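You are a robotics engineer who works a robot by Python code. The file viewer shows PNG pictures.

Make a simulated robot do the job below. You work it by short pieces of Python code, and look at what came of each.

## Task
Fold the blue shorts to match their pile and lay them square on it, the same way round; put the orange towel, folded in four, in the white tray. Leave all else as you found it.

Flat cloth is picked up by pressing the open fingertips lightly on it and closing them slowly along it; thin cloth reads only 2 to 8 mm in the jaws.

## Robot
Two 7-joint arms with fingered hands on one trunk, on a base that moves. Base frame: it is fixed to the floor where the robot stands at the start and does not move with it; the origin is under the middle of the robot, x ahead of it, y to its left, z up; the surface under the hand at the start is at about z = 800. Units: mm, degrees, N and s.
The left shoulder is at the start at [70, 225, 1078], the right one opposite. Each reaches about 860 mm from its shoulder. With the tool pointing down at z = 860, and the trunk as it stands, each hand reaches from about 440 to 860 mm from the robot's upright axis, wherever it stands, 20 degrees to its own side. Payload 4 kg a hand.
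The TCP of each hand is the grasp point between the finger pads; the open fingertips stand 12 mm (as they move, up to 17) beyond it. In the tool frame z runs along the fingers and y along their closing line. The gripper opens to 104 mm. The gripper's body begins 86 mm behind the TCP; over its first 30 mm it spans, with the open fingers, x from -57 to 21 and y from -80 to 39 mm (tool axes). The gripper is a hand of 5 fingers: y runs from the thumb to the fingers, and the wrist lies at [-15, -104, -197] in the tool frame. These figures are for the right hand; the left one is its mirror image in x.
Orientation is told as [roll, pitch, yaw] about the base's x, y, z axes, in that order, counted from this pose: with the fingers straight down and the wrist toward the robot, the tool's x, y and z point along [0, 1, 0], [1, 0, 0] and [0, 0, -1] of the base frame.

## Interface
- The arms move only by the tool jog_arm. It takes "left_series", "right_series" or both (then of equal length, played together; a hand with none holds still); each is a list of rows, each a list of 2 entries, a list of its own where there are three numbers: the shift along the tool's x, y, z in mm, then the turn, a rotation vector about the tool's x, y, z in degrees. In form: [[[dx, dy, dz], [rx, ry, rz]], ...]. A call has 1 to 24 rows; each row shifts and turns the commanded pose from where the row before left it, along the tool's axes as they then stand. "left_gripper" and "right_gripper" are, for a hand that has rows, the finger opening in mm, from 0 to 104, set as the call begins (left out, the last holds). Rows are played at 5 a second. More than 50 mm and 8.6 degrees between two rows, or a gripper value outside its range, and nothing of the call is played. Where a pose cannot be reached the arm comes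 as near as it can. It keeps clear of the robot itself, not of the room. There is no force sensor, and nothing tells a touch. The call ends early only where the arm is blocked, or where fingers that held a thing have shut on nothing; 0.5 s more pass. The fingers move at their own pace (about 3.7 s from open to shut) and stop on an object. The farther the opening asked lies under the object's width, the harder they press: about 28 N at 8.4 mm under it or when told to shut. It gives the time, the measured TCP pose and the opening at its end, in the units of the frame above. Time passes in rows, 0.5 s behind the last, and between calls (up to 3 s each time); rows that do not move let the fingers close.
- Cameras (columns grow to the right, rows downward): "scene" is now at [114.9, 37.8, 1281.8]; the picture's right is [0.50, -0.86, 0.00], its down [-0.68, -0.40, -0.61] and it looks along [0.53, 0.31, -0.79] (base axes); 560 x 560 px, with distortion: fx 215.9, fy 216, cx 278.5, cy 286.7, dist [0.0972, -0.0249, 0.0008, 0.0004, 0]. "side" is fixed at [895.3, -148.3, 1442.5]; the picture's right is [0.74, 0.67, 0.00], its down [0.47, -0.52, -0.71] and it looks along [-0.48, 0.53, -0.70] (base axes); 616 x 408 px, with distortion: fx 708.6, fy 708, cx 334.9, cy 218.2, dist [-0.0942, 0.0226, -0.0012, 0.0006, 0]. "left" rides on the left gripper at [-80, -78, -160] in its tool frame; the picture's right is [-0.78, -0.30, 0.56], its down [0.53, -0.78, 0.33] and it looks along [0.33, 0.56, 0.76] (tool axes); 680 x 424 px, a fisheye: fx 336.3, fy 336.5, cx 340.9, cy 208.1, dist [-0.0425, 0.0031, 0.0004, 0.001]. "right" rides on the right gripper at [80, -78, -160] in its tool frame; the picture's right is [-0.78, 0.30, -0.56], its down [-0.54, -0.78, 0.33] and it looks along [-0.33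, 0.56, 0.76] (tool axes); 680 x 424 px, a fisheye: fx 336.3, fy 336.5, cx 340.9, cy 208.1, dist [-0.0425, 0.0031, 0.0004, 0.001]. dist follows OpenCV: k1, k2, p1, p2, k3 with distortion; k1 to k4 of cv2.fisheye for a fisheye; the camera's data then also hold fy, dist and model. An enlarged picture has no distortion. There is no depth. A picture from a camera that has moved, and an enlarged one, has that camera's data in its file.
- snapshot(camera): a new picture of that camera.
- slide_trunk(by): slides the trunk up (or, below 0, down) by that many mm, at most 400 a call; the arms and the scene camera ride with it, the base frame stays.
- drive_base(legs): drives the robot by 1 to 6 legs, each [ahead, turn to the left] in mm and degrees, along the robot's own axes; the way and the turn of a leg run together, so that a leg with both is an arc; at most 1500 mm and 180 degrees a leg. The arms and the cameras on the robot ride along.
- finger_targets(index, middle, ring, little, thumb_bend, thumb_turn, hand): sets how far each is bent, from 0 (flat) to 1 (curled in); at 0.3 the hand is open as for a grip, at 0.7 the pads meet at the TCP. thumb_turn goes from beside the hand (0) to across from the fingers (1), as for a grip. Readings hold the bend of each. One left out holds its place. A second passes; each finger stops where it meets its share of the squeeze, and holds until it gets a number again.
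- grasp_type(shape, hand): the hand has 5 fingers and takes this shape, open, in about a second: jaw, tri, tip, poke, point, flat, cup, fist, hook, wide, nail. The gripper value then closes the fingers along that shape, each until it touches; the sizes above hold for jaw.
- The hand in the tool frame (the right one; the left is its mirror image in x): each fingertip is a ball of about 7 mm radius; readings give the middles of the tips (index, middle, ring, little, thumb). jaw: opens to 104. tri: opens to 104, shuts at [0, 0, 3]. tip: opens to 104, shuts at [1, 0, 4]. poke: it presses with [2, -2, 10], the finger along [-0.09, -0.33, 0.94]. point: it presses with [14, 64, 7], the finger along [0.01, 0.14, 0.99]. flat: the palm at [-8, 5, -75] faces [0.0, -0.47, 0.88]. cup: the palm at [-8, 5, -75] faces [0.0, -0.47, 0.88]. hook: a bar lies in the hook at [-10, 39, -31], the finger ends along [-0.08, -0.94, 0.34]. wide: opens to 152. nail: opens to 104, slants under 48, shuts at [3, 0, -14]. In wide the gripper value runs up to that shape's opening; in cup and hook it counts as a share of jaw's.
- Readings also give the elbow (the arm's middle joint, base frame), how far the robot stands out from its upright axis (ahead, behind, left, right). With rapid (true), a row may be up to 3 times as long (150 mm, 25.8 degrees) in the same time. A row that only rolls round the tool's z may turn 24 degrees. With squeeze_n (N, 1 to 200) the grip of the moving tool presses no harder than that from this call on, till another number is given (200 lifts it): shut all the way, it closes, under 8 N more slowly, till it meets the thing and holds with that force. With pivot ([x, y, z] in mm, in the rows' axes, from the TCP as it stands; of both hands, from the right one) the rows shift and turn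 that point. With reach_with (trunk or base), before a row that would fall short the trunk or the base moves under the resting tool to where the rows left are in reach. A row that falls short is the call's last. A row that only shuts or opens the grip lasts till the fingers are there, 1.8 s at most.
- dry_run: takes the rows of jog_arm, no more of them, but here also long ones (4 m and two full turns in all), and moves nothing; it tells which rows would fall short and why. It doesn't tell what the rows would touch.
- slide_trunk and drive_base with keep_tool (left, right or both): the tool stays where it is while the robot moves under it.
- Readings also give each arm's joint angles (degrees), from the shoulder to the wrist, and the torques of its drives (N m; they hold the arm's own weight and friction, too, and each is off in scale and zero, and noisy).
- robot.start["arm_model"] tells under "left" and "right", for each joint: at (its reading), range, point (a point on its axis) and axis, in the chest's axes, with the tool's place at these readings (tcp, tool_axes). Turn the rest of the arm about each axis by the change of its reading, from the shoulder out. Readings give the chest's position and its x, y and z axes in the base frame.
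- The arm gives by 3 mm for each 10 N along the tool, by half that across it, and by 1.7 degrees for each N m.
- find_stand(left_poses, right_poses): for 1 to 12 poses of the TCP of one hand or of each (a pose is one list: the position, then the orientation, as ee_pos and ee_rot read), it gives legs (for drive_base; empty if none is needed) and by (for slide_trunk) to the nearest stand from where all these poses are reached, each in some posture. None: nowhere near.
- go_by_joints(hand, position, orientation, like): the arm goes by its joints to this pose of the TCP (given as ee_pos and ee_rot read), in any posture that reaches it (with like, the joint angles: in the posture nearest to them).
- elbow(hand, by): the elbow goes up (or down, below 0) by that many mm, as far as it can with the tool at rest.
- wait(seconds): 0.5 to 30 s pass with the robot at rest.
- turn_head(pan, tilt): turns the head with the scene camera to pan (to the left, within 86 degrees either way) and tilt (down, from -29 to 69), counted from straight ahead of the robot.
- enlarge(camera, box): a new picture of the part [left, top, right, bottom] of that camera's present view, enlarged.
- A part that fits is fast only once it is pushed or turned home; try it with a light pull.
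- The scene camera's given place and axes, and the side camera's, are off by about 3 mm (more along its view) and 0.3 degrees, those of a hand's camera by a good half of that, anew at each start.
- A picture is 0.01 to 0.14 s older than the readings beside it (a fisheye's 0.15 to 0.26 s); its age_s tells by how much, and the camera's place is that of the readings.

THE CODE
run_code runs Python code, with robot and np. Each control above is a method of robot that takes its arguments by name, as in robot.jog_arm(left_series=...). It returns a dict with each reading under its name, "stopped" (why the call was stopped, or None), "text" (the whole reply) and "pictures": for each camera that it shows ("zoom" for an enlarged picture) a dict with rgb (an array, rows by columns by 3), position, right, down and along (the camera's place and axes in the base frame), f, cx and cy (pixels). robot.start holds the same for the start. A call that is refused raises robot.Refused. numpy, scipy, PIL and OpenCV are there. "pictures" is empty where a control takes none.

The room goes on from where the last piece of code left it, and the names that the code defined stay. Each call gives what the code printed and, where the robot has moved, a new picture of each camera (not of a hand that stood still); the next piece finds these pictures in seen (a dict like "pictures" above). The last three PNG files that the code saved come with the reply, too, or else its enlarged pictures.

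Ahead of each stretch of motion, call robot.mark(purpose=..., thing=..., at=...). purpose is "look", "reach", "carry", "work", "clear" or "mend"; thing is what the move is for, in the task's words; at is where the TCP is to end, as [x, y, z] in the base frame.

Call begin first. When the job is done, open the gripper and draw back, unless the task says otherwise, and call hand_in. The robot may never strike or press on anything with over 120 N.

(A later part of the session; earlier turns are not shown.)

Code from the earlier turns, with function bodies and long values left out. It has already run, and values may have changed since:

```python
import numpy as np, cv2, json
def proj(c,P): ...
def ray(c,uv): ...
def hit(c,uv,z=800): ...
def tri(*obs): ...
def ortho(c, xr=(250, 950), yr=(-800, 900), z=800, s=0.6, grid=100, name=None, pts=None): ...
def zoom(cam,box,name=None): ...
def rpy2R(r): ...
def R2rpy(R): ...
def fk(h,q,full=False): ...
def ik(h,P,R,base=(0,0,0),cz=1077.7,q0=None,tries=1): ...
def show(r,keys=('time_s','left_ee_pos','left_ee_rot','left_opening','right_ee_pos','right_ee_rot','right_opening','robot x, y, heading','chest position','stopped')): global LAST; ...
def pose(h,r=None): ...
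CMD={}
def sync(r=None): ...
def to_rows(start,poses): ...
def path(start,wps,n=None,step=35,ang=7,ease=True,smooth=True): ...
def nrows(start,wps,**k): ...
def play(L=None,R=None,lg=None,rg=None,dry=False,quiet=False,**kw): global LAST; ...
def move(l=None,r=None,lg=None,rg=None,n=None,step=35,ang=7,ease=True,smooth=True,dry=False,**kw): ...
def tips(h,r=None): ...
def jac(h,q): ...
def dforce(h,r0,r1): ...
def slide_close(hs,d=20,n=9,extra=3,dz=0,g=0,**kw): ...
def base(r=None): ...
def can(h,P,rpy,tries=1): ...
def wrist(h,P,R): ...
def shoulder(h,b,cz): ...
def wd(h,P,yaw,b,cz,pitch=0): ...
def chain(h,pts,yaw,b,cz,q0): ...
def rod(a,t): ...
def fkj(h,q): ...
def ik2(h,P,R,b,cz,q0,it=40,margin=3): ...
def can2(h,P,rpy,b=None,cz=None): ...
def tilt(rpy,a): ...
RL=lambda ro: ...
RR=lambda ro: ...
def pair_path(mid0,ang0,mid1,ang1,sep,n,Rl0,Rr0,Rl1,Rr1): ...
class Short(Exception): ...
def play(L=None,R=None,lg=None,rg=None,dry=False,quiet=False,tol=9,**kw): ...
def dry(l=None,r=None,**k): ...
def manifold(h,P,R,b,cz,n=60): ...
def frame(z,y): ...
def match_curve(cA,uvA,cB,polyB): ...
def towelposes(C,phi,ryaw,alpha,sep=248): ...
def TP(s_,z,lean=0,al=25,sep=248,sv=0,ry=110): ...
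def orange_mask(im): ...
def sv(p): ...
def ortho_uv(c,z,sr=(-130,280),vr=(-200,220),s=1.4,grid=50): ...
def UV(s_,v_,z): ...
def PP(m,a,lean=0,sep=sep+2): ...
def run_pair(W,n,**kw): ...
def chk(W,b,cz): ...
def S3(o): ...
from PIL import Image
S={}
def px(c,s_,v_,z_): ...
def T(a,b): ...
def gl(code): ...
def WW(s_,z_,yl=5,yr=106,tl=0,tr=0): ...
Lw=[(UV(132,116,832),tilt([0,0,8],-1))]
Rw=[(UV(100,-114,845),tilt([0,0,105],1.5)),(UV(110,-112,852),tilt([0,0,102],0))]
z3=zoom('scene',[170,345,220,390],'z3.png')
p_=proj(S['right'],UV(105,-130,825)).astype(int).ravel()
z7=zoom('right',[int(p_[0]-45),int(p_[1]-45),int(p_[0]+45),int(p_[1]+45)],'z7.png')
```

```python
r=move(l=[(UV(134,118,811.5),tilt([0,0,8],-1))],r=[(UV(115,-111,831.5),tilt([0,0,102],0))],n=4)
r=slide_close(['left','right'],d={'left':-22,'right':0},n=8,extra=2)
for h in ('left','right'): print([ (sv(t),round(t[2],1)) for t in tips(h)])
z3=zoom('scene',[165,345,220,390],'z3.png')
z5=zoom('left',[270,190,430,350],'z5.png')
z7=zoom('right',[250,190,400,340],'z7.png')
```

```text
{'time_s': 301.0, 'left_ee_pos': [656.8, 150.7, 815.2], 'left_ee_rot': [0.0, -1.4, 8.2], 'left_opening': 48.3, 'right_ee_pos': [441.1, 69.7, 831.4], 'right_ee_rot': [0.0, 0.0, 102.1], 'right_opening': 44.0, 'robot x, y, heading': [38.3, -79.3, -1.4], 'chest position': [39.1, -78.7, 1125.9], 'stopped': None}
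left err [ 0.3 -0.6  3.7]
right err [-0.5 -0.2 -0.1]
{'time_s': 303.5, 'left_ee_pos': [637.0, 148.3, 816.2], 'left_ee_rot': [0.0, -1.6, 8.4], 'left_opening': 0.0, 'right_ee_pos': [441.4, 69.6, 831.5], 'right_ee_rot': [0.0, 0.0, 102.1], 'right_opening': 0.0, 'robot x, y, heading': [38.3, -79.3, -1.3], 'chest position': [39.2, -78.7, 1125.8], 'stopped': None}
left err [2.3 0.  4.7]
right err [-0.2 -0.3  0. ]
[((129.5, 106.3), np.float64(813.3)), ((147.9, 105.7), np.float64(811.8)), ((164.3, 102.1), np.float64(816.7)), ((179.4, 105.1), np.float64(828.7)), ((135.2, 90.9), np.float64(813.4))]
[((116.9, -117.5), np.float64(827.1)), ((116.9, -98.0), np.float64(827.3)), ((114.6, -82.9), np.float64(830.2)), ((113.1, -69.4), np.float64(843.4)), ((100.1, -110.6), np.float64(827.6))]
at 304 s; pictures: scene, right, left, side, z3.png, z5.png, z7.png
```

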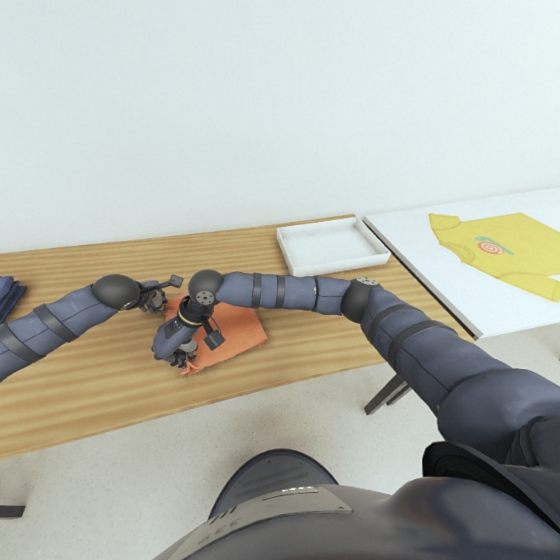

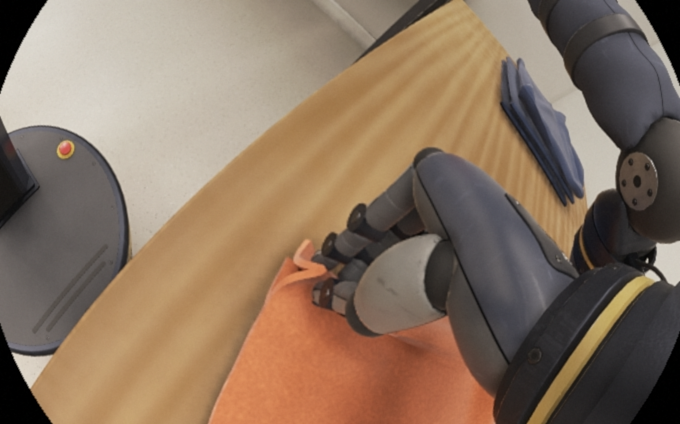

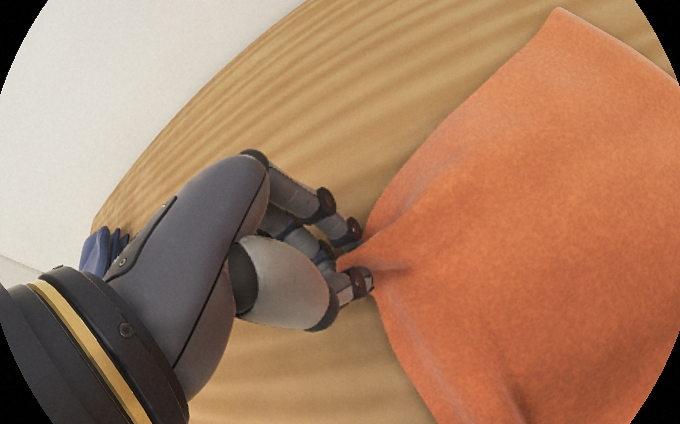

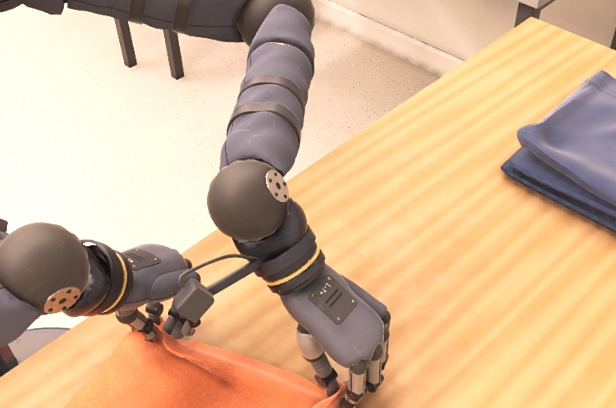

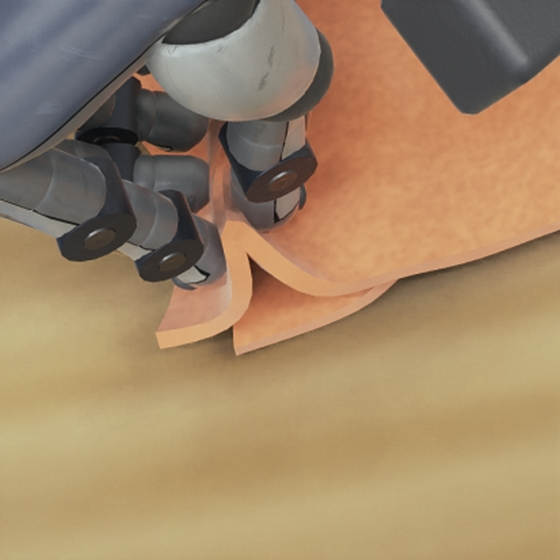

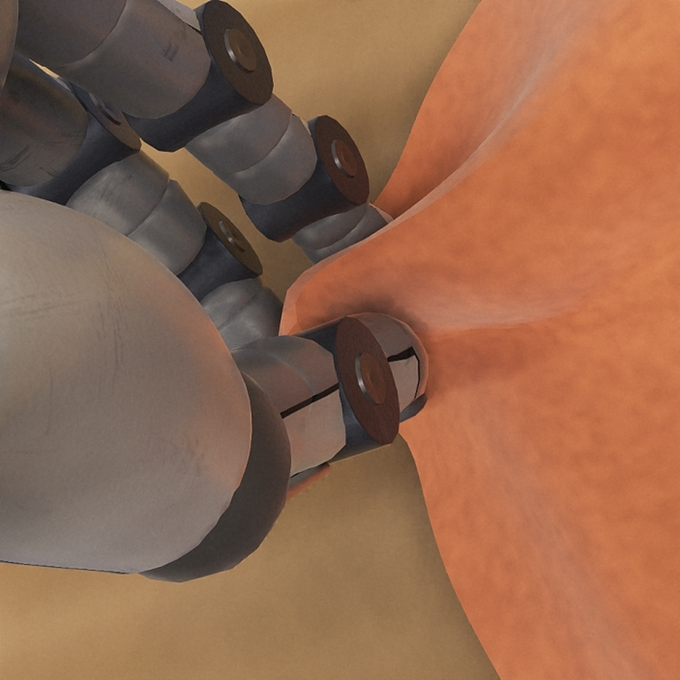

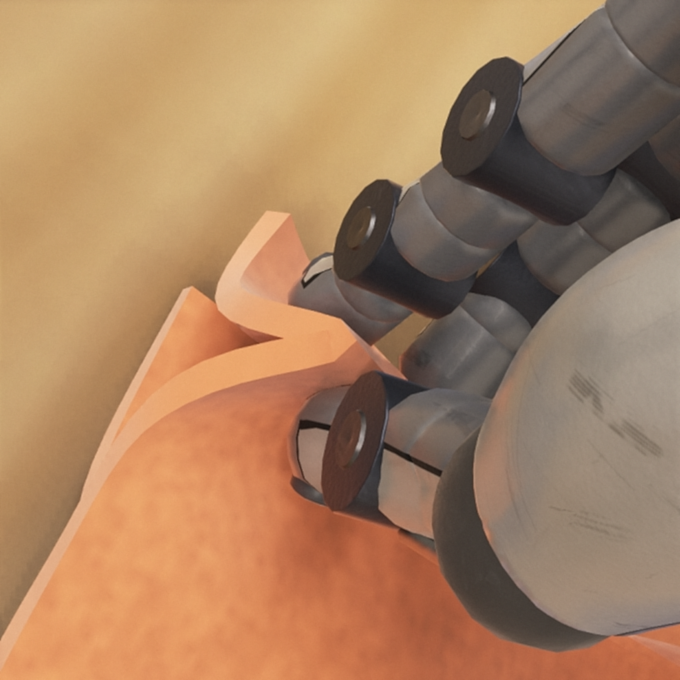

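```python
Cn=UV(-104,0,0); C=Cn.copy(); phi=12.0
v=np.array([np.cos(np.radians(phi)),np.sin(np.radians(phi)),0]);u=np.array([-v[1],v[0],0])
gL=sv(CMD['left'][0]);gR=sv(CMD['right'][0]);print(gL,gR)
RLh=CMD['left'][1];RRh=CMD['right'][1]
def arc(th,rl=238,rr=208):
    t=np.radians(th)
    return ((UV(rl*np.cos(t),gL[1],815+rl*np.sin(t)),RLh),(UV(rr*np.cos(t),gR[1],818+rr*np.sin(t)),RRh))
W=[arc(12),arc(25),arc(38)]
r=run_pair(W,9)
for c_ in ['scene','side','left','right']:
    S[c_]=robot.snapshot(camera=c_)['pictures'][c_]
z3=zoom('scene',[150,265,290,395],'z3.png')
```

```text
(247.2, 79.2) (210.7, -126.0)
{'time_s': 306.6, 'left_ee_pos': [648.1, 89.9, 961.6], 'left_ee_rot': [0.2, -1.1, 8.3], 'left_opening': 0.0, 'right_ee_pos': [451.2, 23.8, 946.2], 'right_ee_rot': [0.1, -0.1, 102.1], 'right_opening': 0.0, 'robot x, y, heading': [38.3, -79.3, -1.4], 'chest position': [39.9, -78.6, 1125.6], 'stopped': None}
left err [ 1.  -0.   0.1]
right err [-0.1 -0.4  0.1]
at 307 s; pictures: scene, right, left, side, z3.png
```

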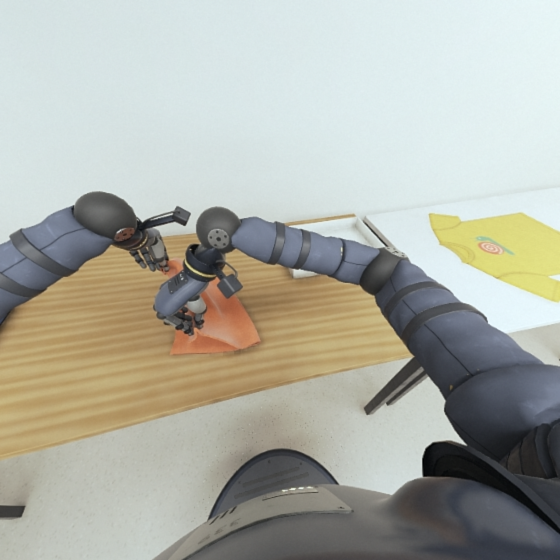

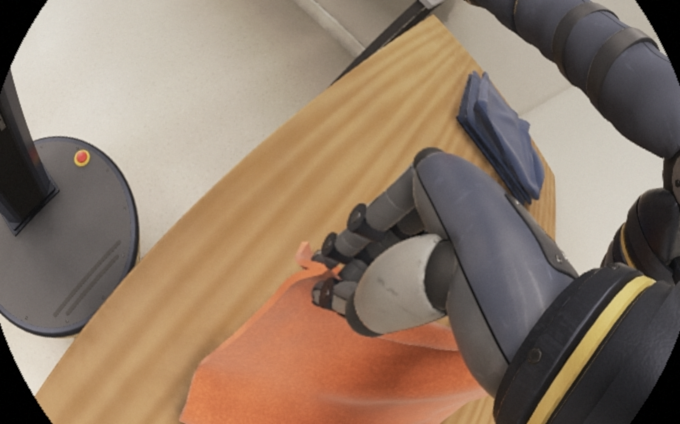

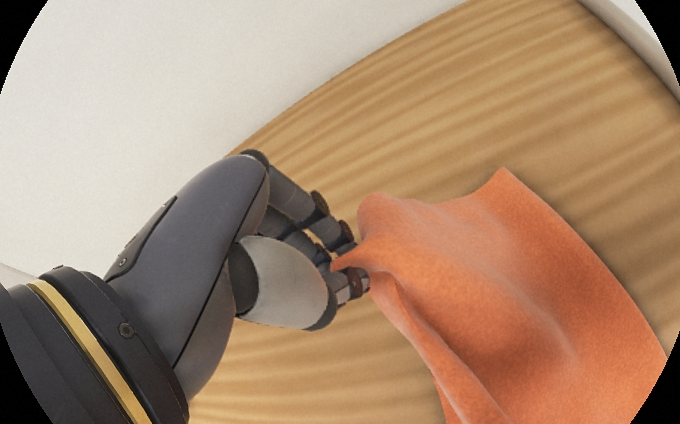

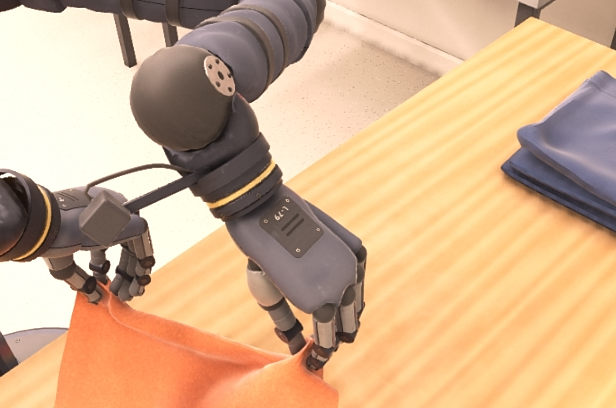

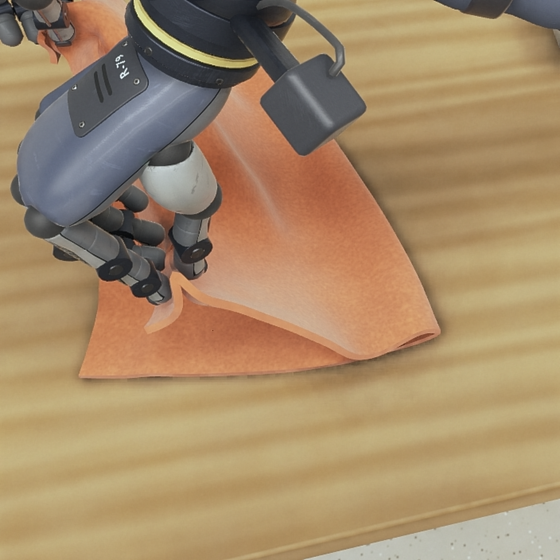

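```python
print('bottom near corner',sv(hit(z3,(80,378),802)),'fold near',sv(hit(z3,(440,333),806)))
print('fold far',sv(hit(S['left'],(503,168),806)), sv(hit(S['left'],(600,255),806)),sv(hit(S['left'],(660,345),806)))
print(sv(pose('left')[0]),sv(pose('right')[0]))
Image.fromarray(np.hstack([ortho_uv(S['left'],804,sr=(-100,300)),ortho_uv(S['scene'],804,sr=(-100,300)),ortho_uv(S['right'],804,sr=(-100,300))])).save('o.png')
```

```text
bottom near corner (243.7, -73.9) fold near (23.2, -144.8)
fold far (56.8, 154.4) (31.2, 21.0) (23.6, -87.6)
(187.3, 80.1) (163.6, -126.2)
at 307 s; pictures: o.png
```

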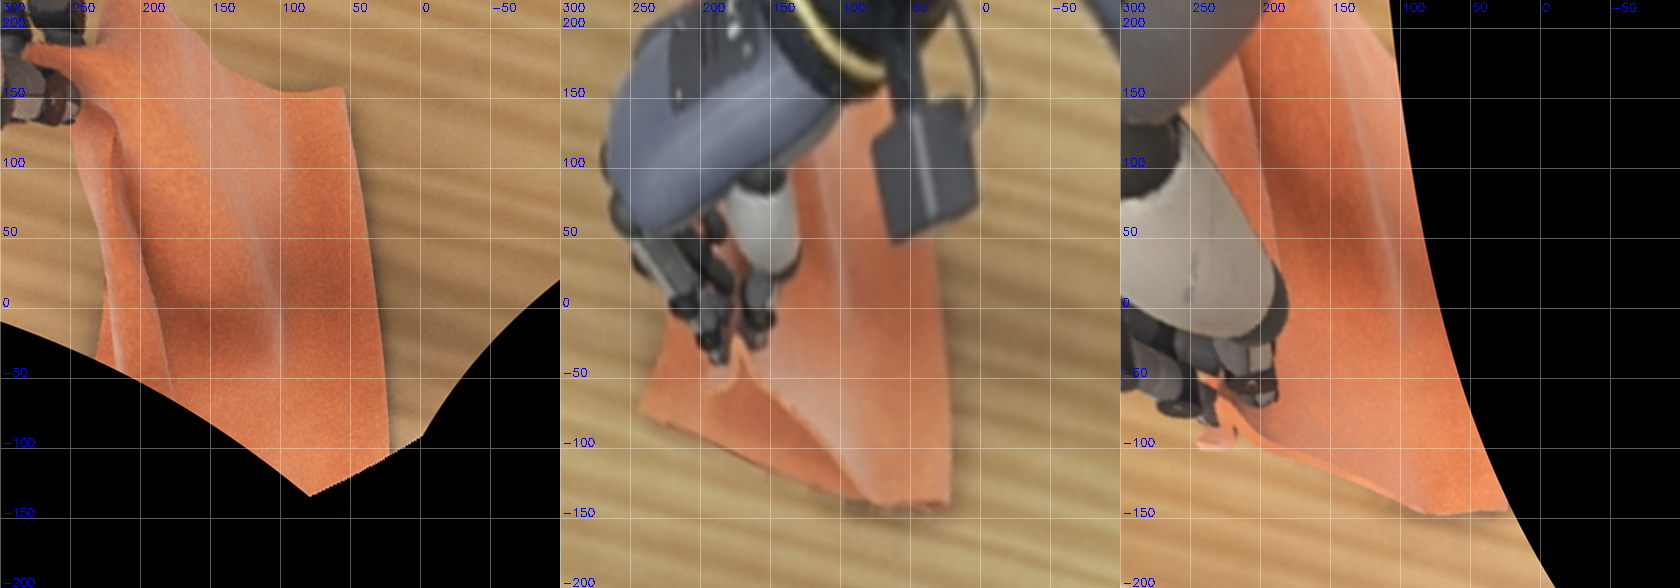

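```python
ims=[]
for c_ in ['side','right','left']:
    im=np.ascontiguousarray(S[c_]['rgb']).copy()
    for z_ in (802,830,860,890,920):
        P=hit(z3,(80,378),z_); q=proj(S[c_],P).ravel()
        cv2.circle(im,(int(q[0]),int(q[1])),3,(0,255,0),1); cv2.putText(im,str(z_),(int(q[0])+4,int(q[1])),0,0.3,(0,0,255),1)
        if c_=='side': print(z_,sv(P))
    ims.append(cv2.resize(im,(680,424)))
Image.fromarray(np.vstack([np.hstack(ims[:2]),np.hstack([ims[2],ims[2]*0])])).save('o.png')
z4=zoom('side',[30,250,370,408],'z4.png')
z5=zoom('left',[330,150,620,424],'z5.png')
for c_ in S: print(c_,sv(S[c_]['position']),S[c_]['position'][2])
```

```text
802 (243.7, -73.9)
830 (236.4, -92.4)
860 (228.5, -112.3)
890 (220.7, -132.3)
920 (212.9, -152.2)
scene (103.6, -429.0) 1336.9
side (-97.1, 272.4) 1442.5
left (112.8, -5.0) 1119.4
right (86.0, -205.6) 1106.5
at 307 s; pictures: o.png, z4.png, z5.png
```

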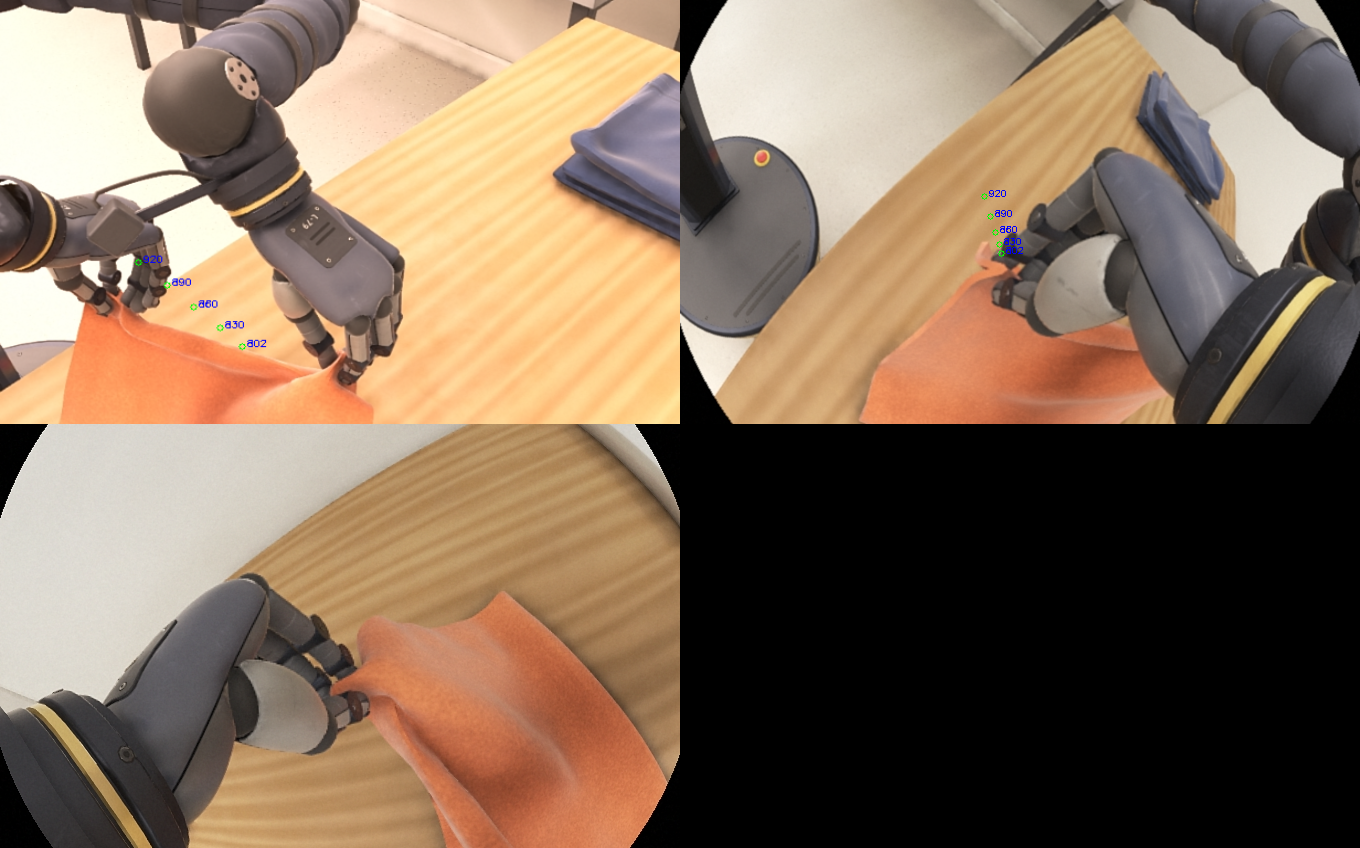

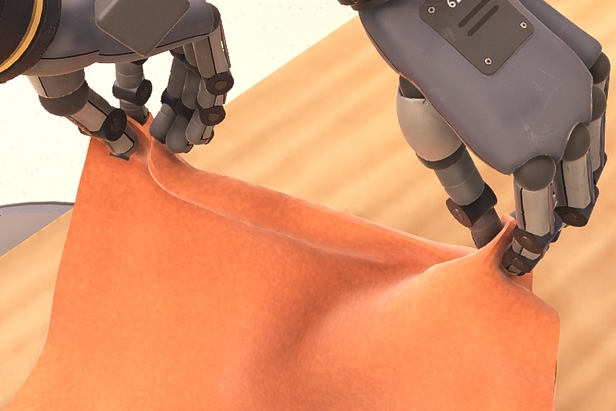

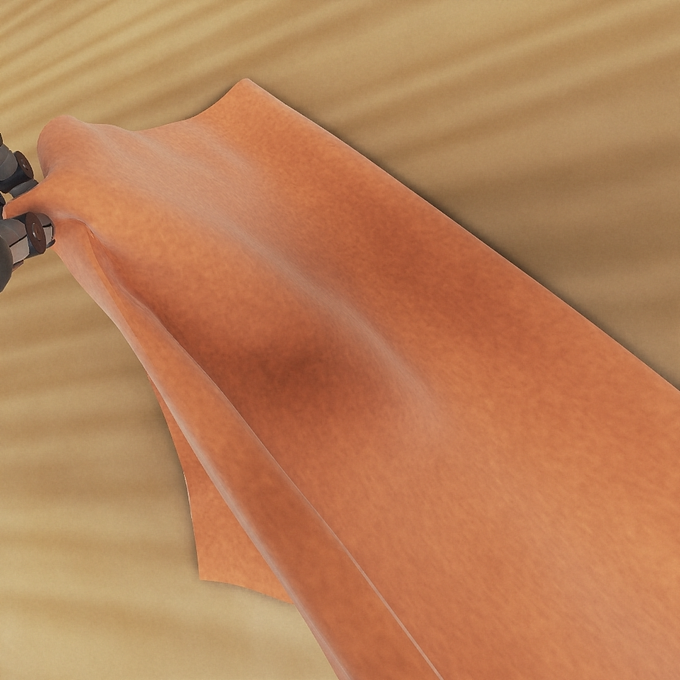

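```python
P,e=tri((z3,(80,378)),(z5,(200,580)))[:2];print(sv(P),P[2],e)
for q in [(200,580),(190,490),(175,435),(155,385),(290,602)]: print(q,sv(hit(z5,q,802)))
for q in [(80,378),(90,335),(100,282),(200,378),(300,371),(355,360)]: print(q,sv(hit(z3,q,802)))
z6=zoom('scene',[160,320,270,375],'z6.png')
z8=zoom('scene',[140,235,220,300],'z8.png')
```

```text
(244.9, -76.4) 807.5 [2.7, 2.7]
(200, 580) (250.2, -77.4)
(190, 490) (233.0, -41.8)
(175, 435) (226.6, -15.8)
(155, 385) (224.0, 11.8)
(290, 602) (210.2, -93.8)
(80, 378) (243.7, -73.9)
(90, 335) (233.9, -44.8)
(100, 282) (222.2, -5.3)
(200, 378) (174.0, -106.7)
(300, 371) (114.6, -129.3)
(355, 360) (80.0, -137.1)
at 307 s; pictures: z6.png, z8.png
```

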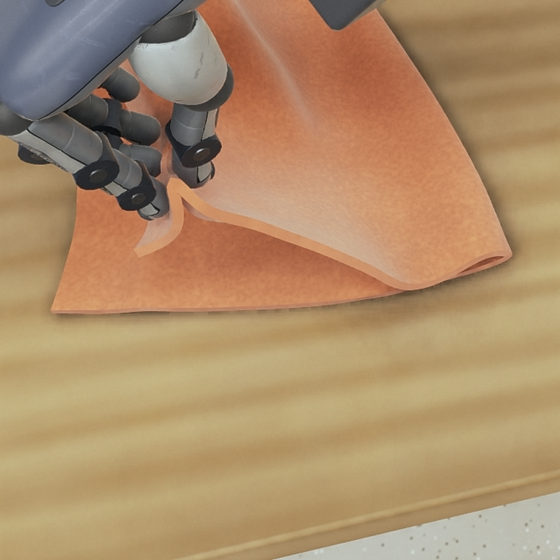

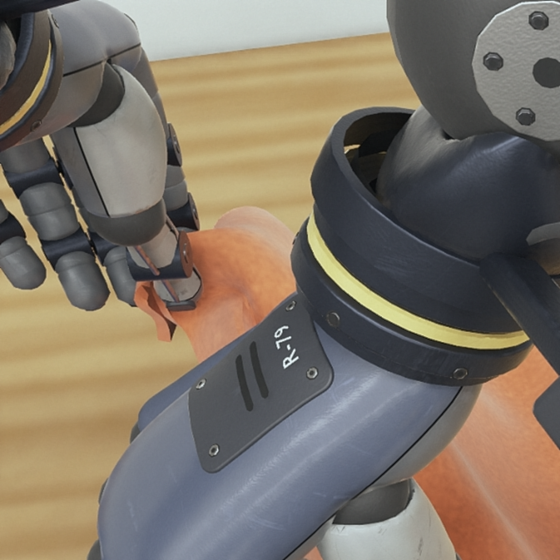

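```python
z8=zoom('scene',[152,255,192,290],'z8.png')
z4=zoom('side',[265,325,365,408],'z4.png')
z6=zoom('left',[310,180,430,320],'z6.png')
```

```text
at 307 s; pictures: z8.png, z4.png, z6.png
```

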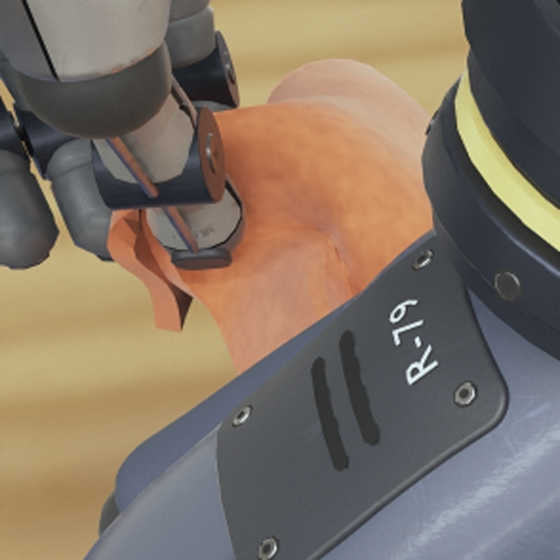

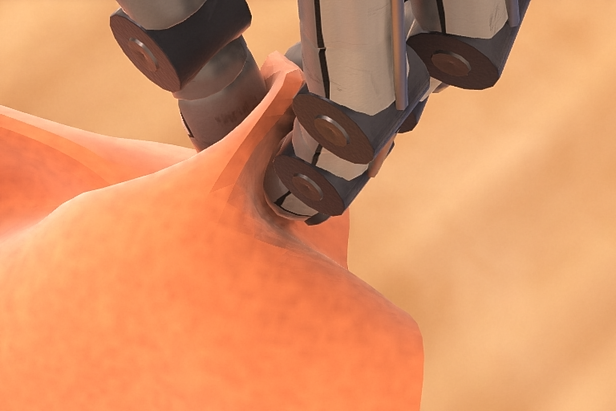

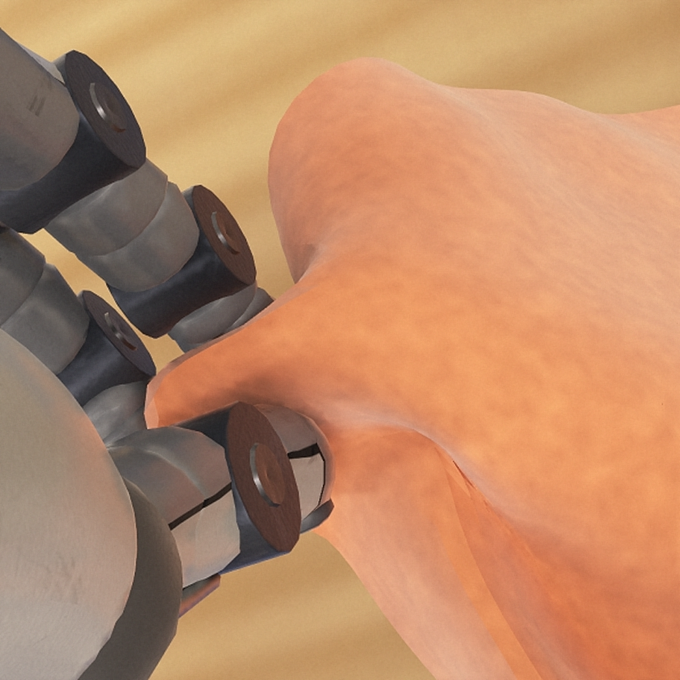

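```python
z5=zoom('left',[370,260,540,424],'z5.png')
z4=zoom('side',[90,285,290,408],'z4.png')
z7=zoom('right',[330,290,500,424],'z7.png')
```

```text
at 307 s; pictures: z5.png, z4.png, z7.png
```

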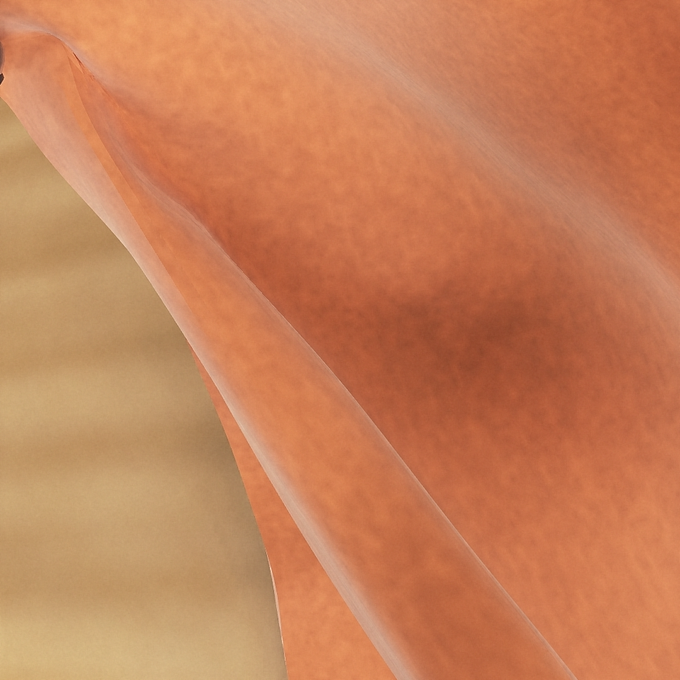

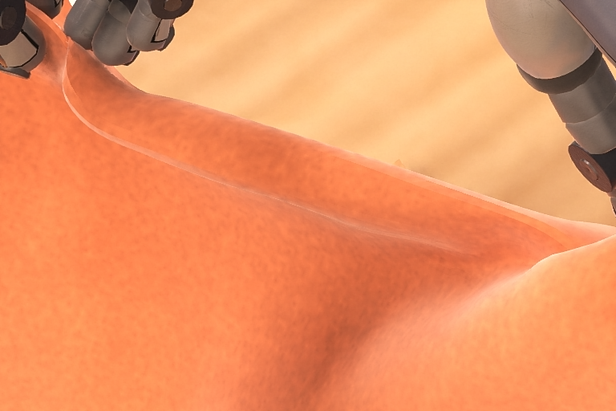

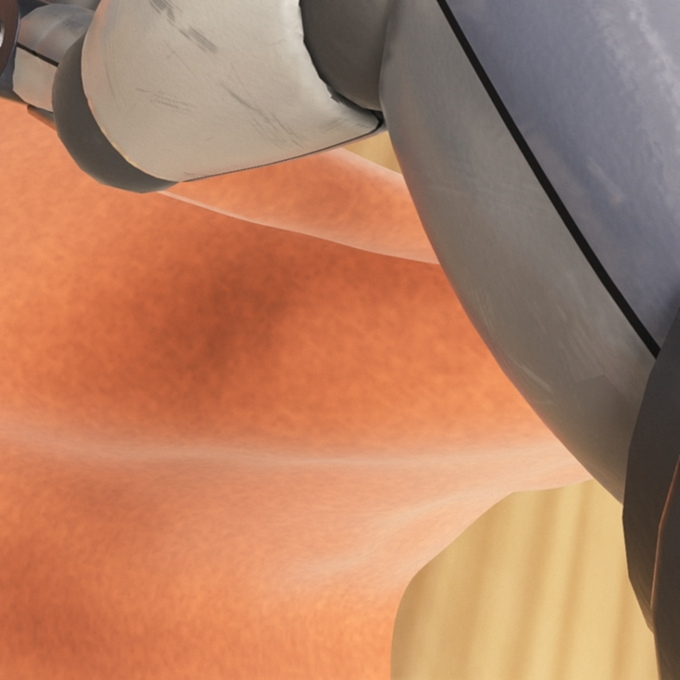

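```python
print(LAST['left_bend'],LAST['left_fingertips'])
r=robot.finger_targets(hand='left',index=0.58)
show(r);print(r['left_bend'],r['left_fingertips'])
for c_ in ['scene','side','left','right']:
    S[c_]=robot.snapshot(camera=c_)['pictures'][c_]
z3=zoom('scene',[140,245,290,395],'z3.png')
z5=zoom('left',[300,130,620,424],'z5.png')
z4=zoom('side',[30,250,370,408],'z4.png')
```

```text
[0.66, 0.71, 0.72, 0.72, 0.71, 1.0] [[-4.1, 11.1, 4.8], [13.2, 2.5, 3.5], [28.1, -0.1, -0.5], [43.4, 1.3, -12.5], [-2.1, -5.4, 2.6]]
{'time_s': 307.6, 'left_ee_pos': [646.7, 89.5, 960.4], 'left_ee_rot': [0.2, -1.0, 8.1], 'left_opening': 5.2, 'right_ee_pos': [452.9, 24.5, 946.5], 'right_ee_rot': [-0.2, -0.1, 102.0], 'right_opening': 0.0, 'robot x, y, heading': [38.3, -79.3, -1.3], 'chest position': [39.9, -78.4, 1125.6], 'stopped': None}
[0.5, 0.75, 0.72, 0.72, 0.84, 1.0] [[-8.2, 31.5, 4.9], [9.8, -9.7, -2.5], [28.1, -0.1, -0.5], [43.4, 1.3, -12.5], [-1.8, 18.1, -7.8]]
at 308 s; pictures: scene, left, side, z3.png, z5.png, z4.png
```

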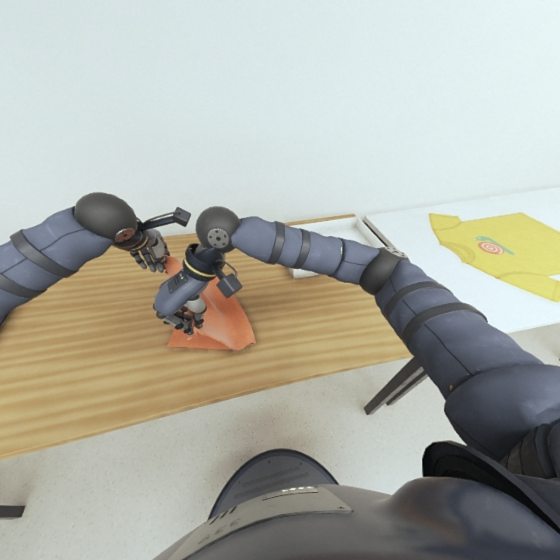

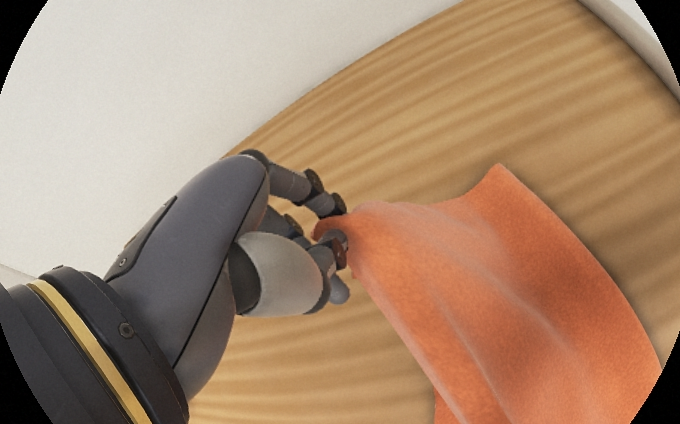

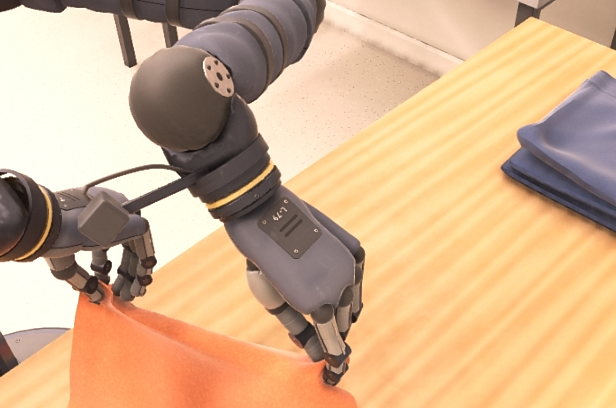

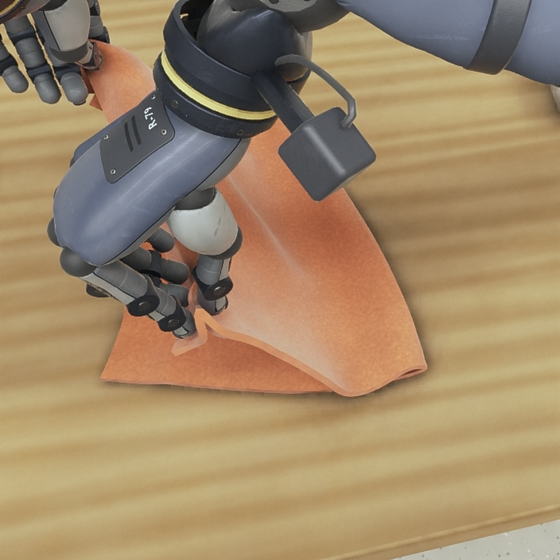

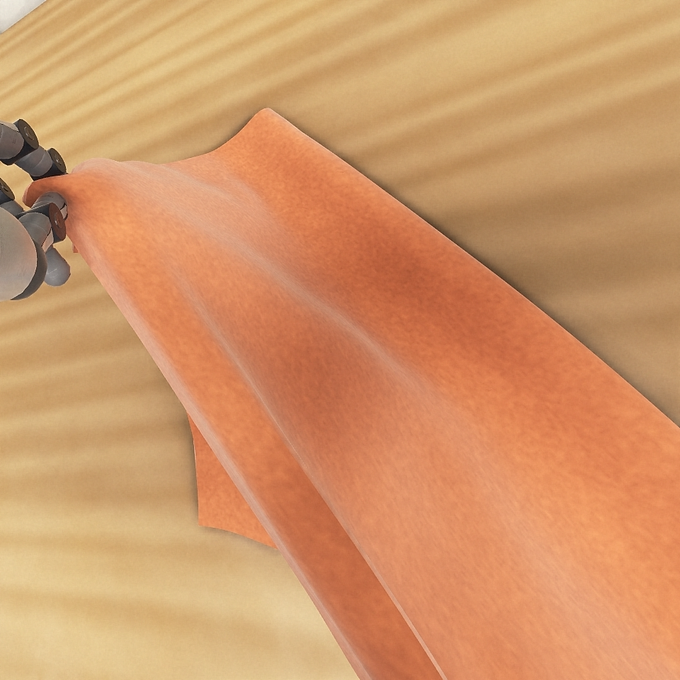

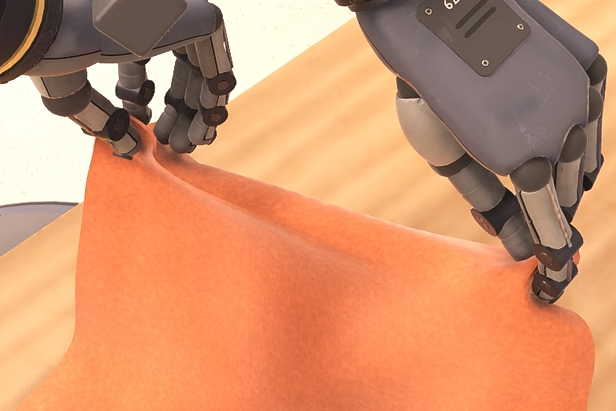

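```python
print('fold near',sv(hit(z3,(427,368),806)),'bottom corner',sv(hit(z3,(102,380),803)),sv(hit(z5,(200,525),803)))
for q in [(266,108),(400,205),(540,310),(679,425)]: print('fold',sv(hit(z5,q,806)))
for h in ('left','right'): print([ (sv(t),round(t[2],1)) for t in tips(h)])
z8=zoom('scene',[148,250,188,285],'z8.png')
z6=zoom('left',[290,180,410,320],'z6.png')
```

```text
fold near (35.3, -140.2) bottom corner (247.2, -49.0) (252.5, -51.4)
fold (57.0, 158.7)
fold (42.0, 51.7)
fold (33.2, -21.4)
fold (30.3, -74.3)
[((176.8, 109.6), np.float64(956.0)), ((197.6, 69.6), np.float64(962.8)), ((215.2, 80.4), np.float64(961.0)), ((230.4, 82.7), np.float64(973.1)), ((184.1, 96.4), np.float64(968.5))]
[((166.6, -131.7), np.float64(943.1)), ((166.7, -109.5), np.float64(941.4)), ((163.3, -96.5), np.float64(945.3)), ((165.1, -82.5), np.float64(958.5)), ((150.5, -123.8), np.float64(943.4))]
at 308 s; pictures: z8.png, z6.png
```

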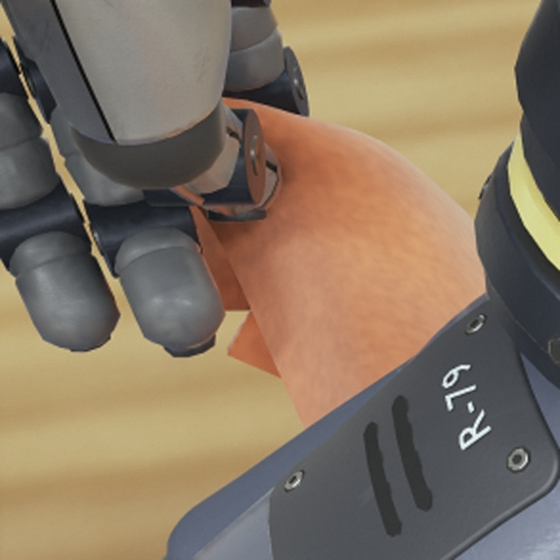

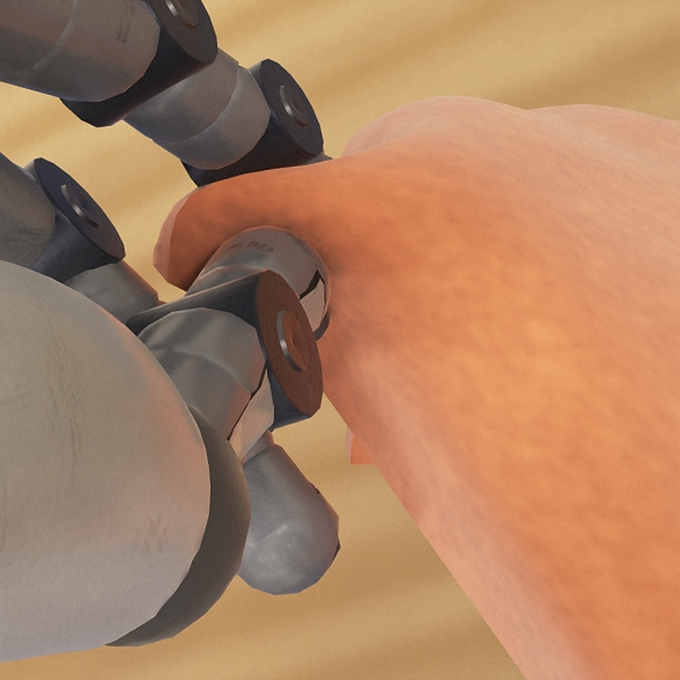

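```python
for a_,b_ in [((228,352),(352,462)),((248,310),(352,462))]:
    P,e=tri((z8,a_),(z6,b_))[:2];print(sv(P),P[2],e)
z4=zoom('side',[270,325,390,408],'z4.png')
```

```text
(195.2, 83.2) 938.4 [1.4, 1.4]
(188.3, 76.0) 952.1 [1.9, 1.9]
at 308 s; pictures: z4.png
```

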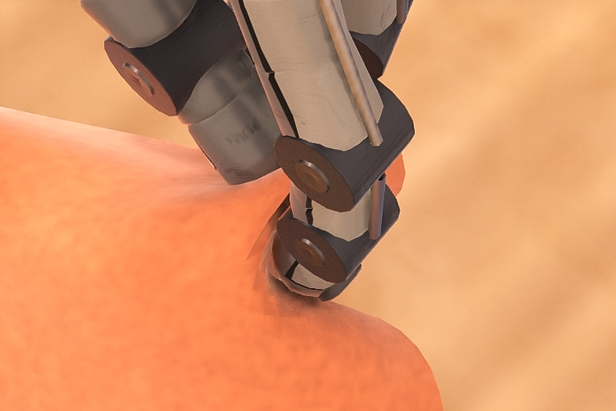

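```python
robot.mark(purpose='mend',thing='orange towel',at=UV(283,77,850).tolist())
W=[((UV(240,80,915),RLh),(UV(192,-120,925),RRh)),((UV(283,77,850),RLh),(UV(222,-113,890),RRh))]
r=run_pair(W,10)
def snap():
    for c_ in ['scene','side','left','right']:
        S[c_]=robot.snapshot(camera=c_)['pictures'][c_]
snap()
z3=zoom('scene',[120,260,280,400],'z3.png')
Image.fromarray(np.hstack([ortho_uv(S['left'],804,sr=(-20,350)),ortho_uv(S['scene'],804,sr=(-20,350)),ortho_uv(S['side'],804,sr=(-20,350))])).save('o.png')
```

```text
{'time_s': 310.7, 'left_ee_pos': [625.6, 183.2, 850.4], 'left_ee_rot': [0.2, -1.2, 8.3], 'left_opening': 5.3, 'right_ee_pos': [452.7, 83.6, 890.0], 'right_ee_rot': [0.1, 0.0, 102.1], 'right_opening': 0.0, 'robot x, y, heading': [38.3, -79.3, -1.3], 'chest position': [39.9, -78.3, 1125.8], 'stopped': None}
left err [0.5 0.3 0.4]
right err [ 0.7 -0.1  0. ]
at 311 s; pictures: scene, right, left, side, z3.png, o.png
```

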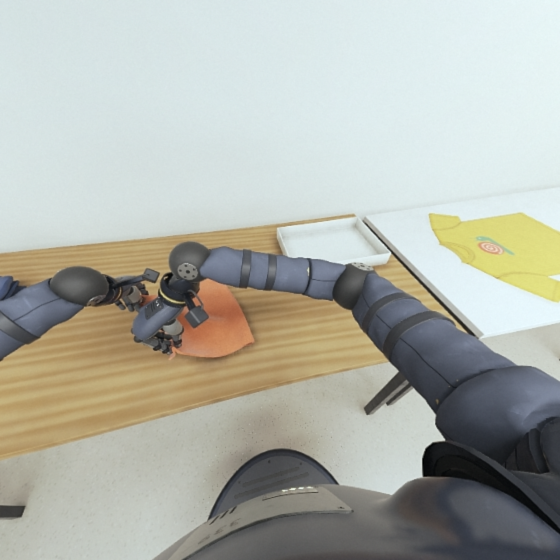

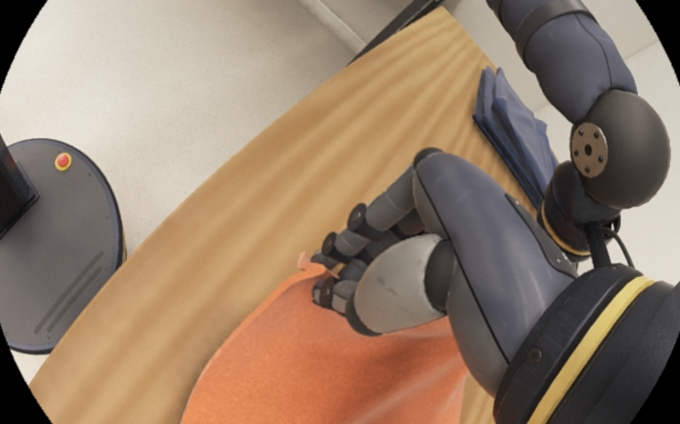

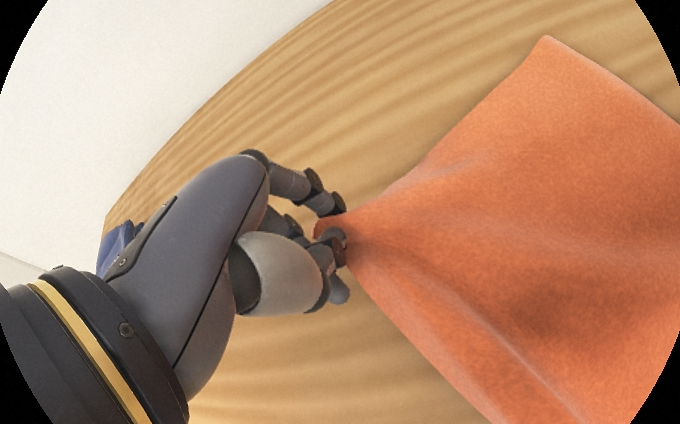

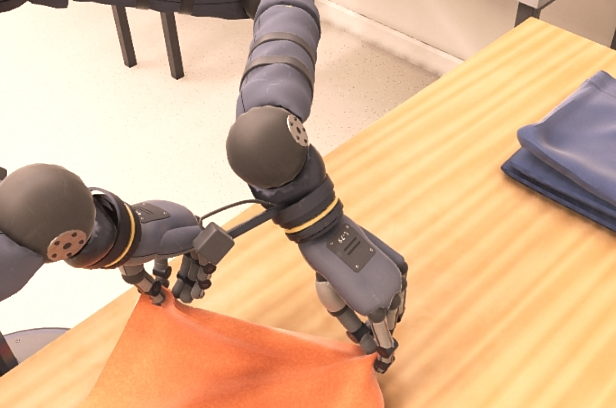

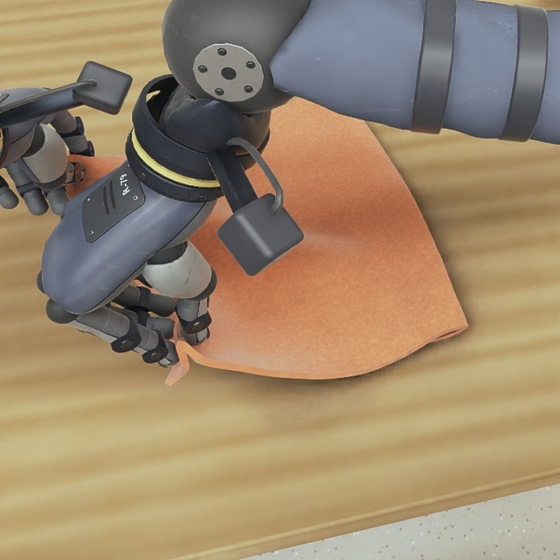

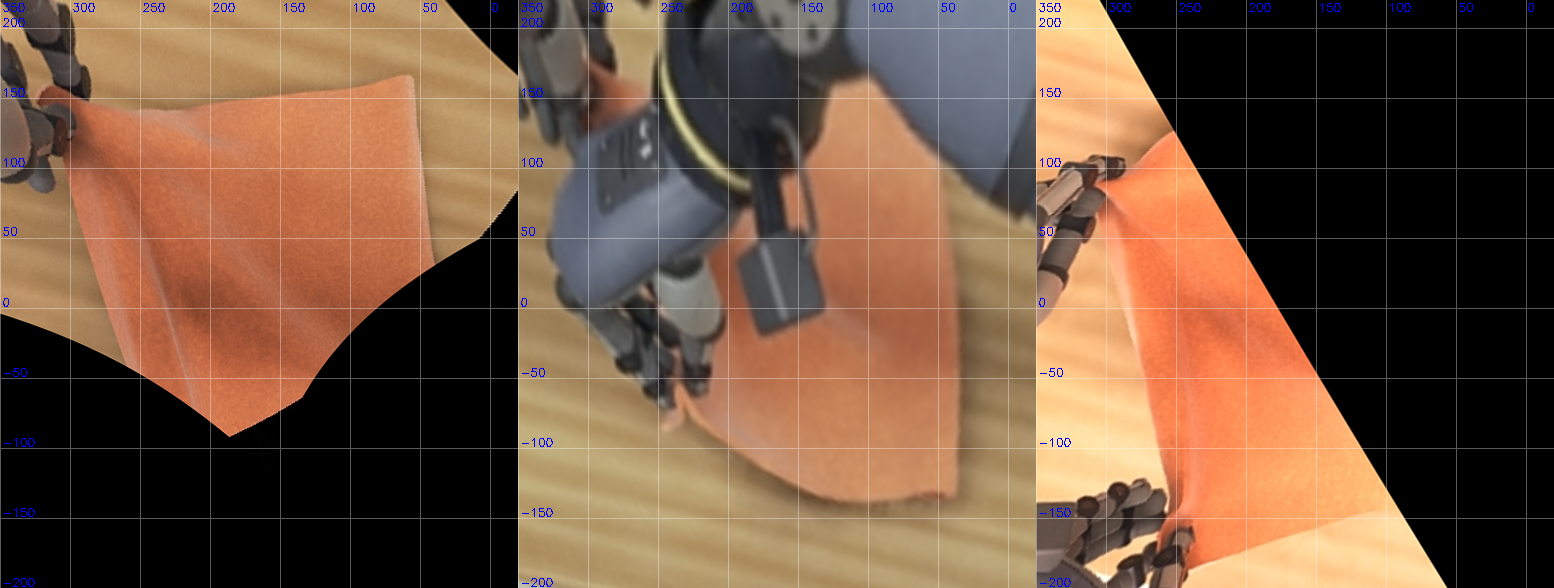

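```python
r=move(l=[(UV(286,84,856),RLh)],lg=62,n=6)
print(r['left_bend'],r['left_fingertips'])
snap()
z5=zoom('left',[290,160,490,360],'z5.png')
z4=zoom('side',[270,290,430,408],'z4.png')
z3=zoom('scene',[110,270,200,365],'z3.png')
```

```text
{'time_s': 312.4, 'left_ee_pos': [631.4, 187.6, 855.7], 'left_ee_rot': [0.2, -1.2, 8.3], 'left_opening': 63.1, 'right_ee_pos': [452.5, 83.4, 890.3], 'right_ee_rot': [0.1, -0.1, 102.1], 'right_opening': 0.0, 'robot x, y, heading': [38.3, -79.3, -1.3], 'chest position': [39.9, -78.3, 1125.8], 'stopped': None}
left err [ 0.   0.4 -0.3]
[0.46, 0.44, 0.46, 0.46, 0.46, 0.99] [[-6.0, 37.6, 3.8], [10.9, 41.3, 3.5], [27.1, 37.4, -0.4], [41.9, 41.8, -12.0], [0.1, -38.9, 2.7]]
at 312 s; pictures: scene, left, side, z5.png, z4.png, z3.png
```

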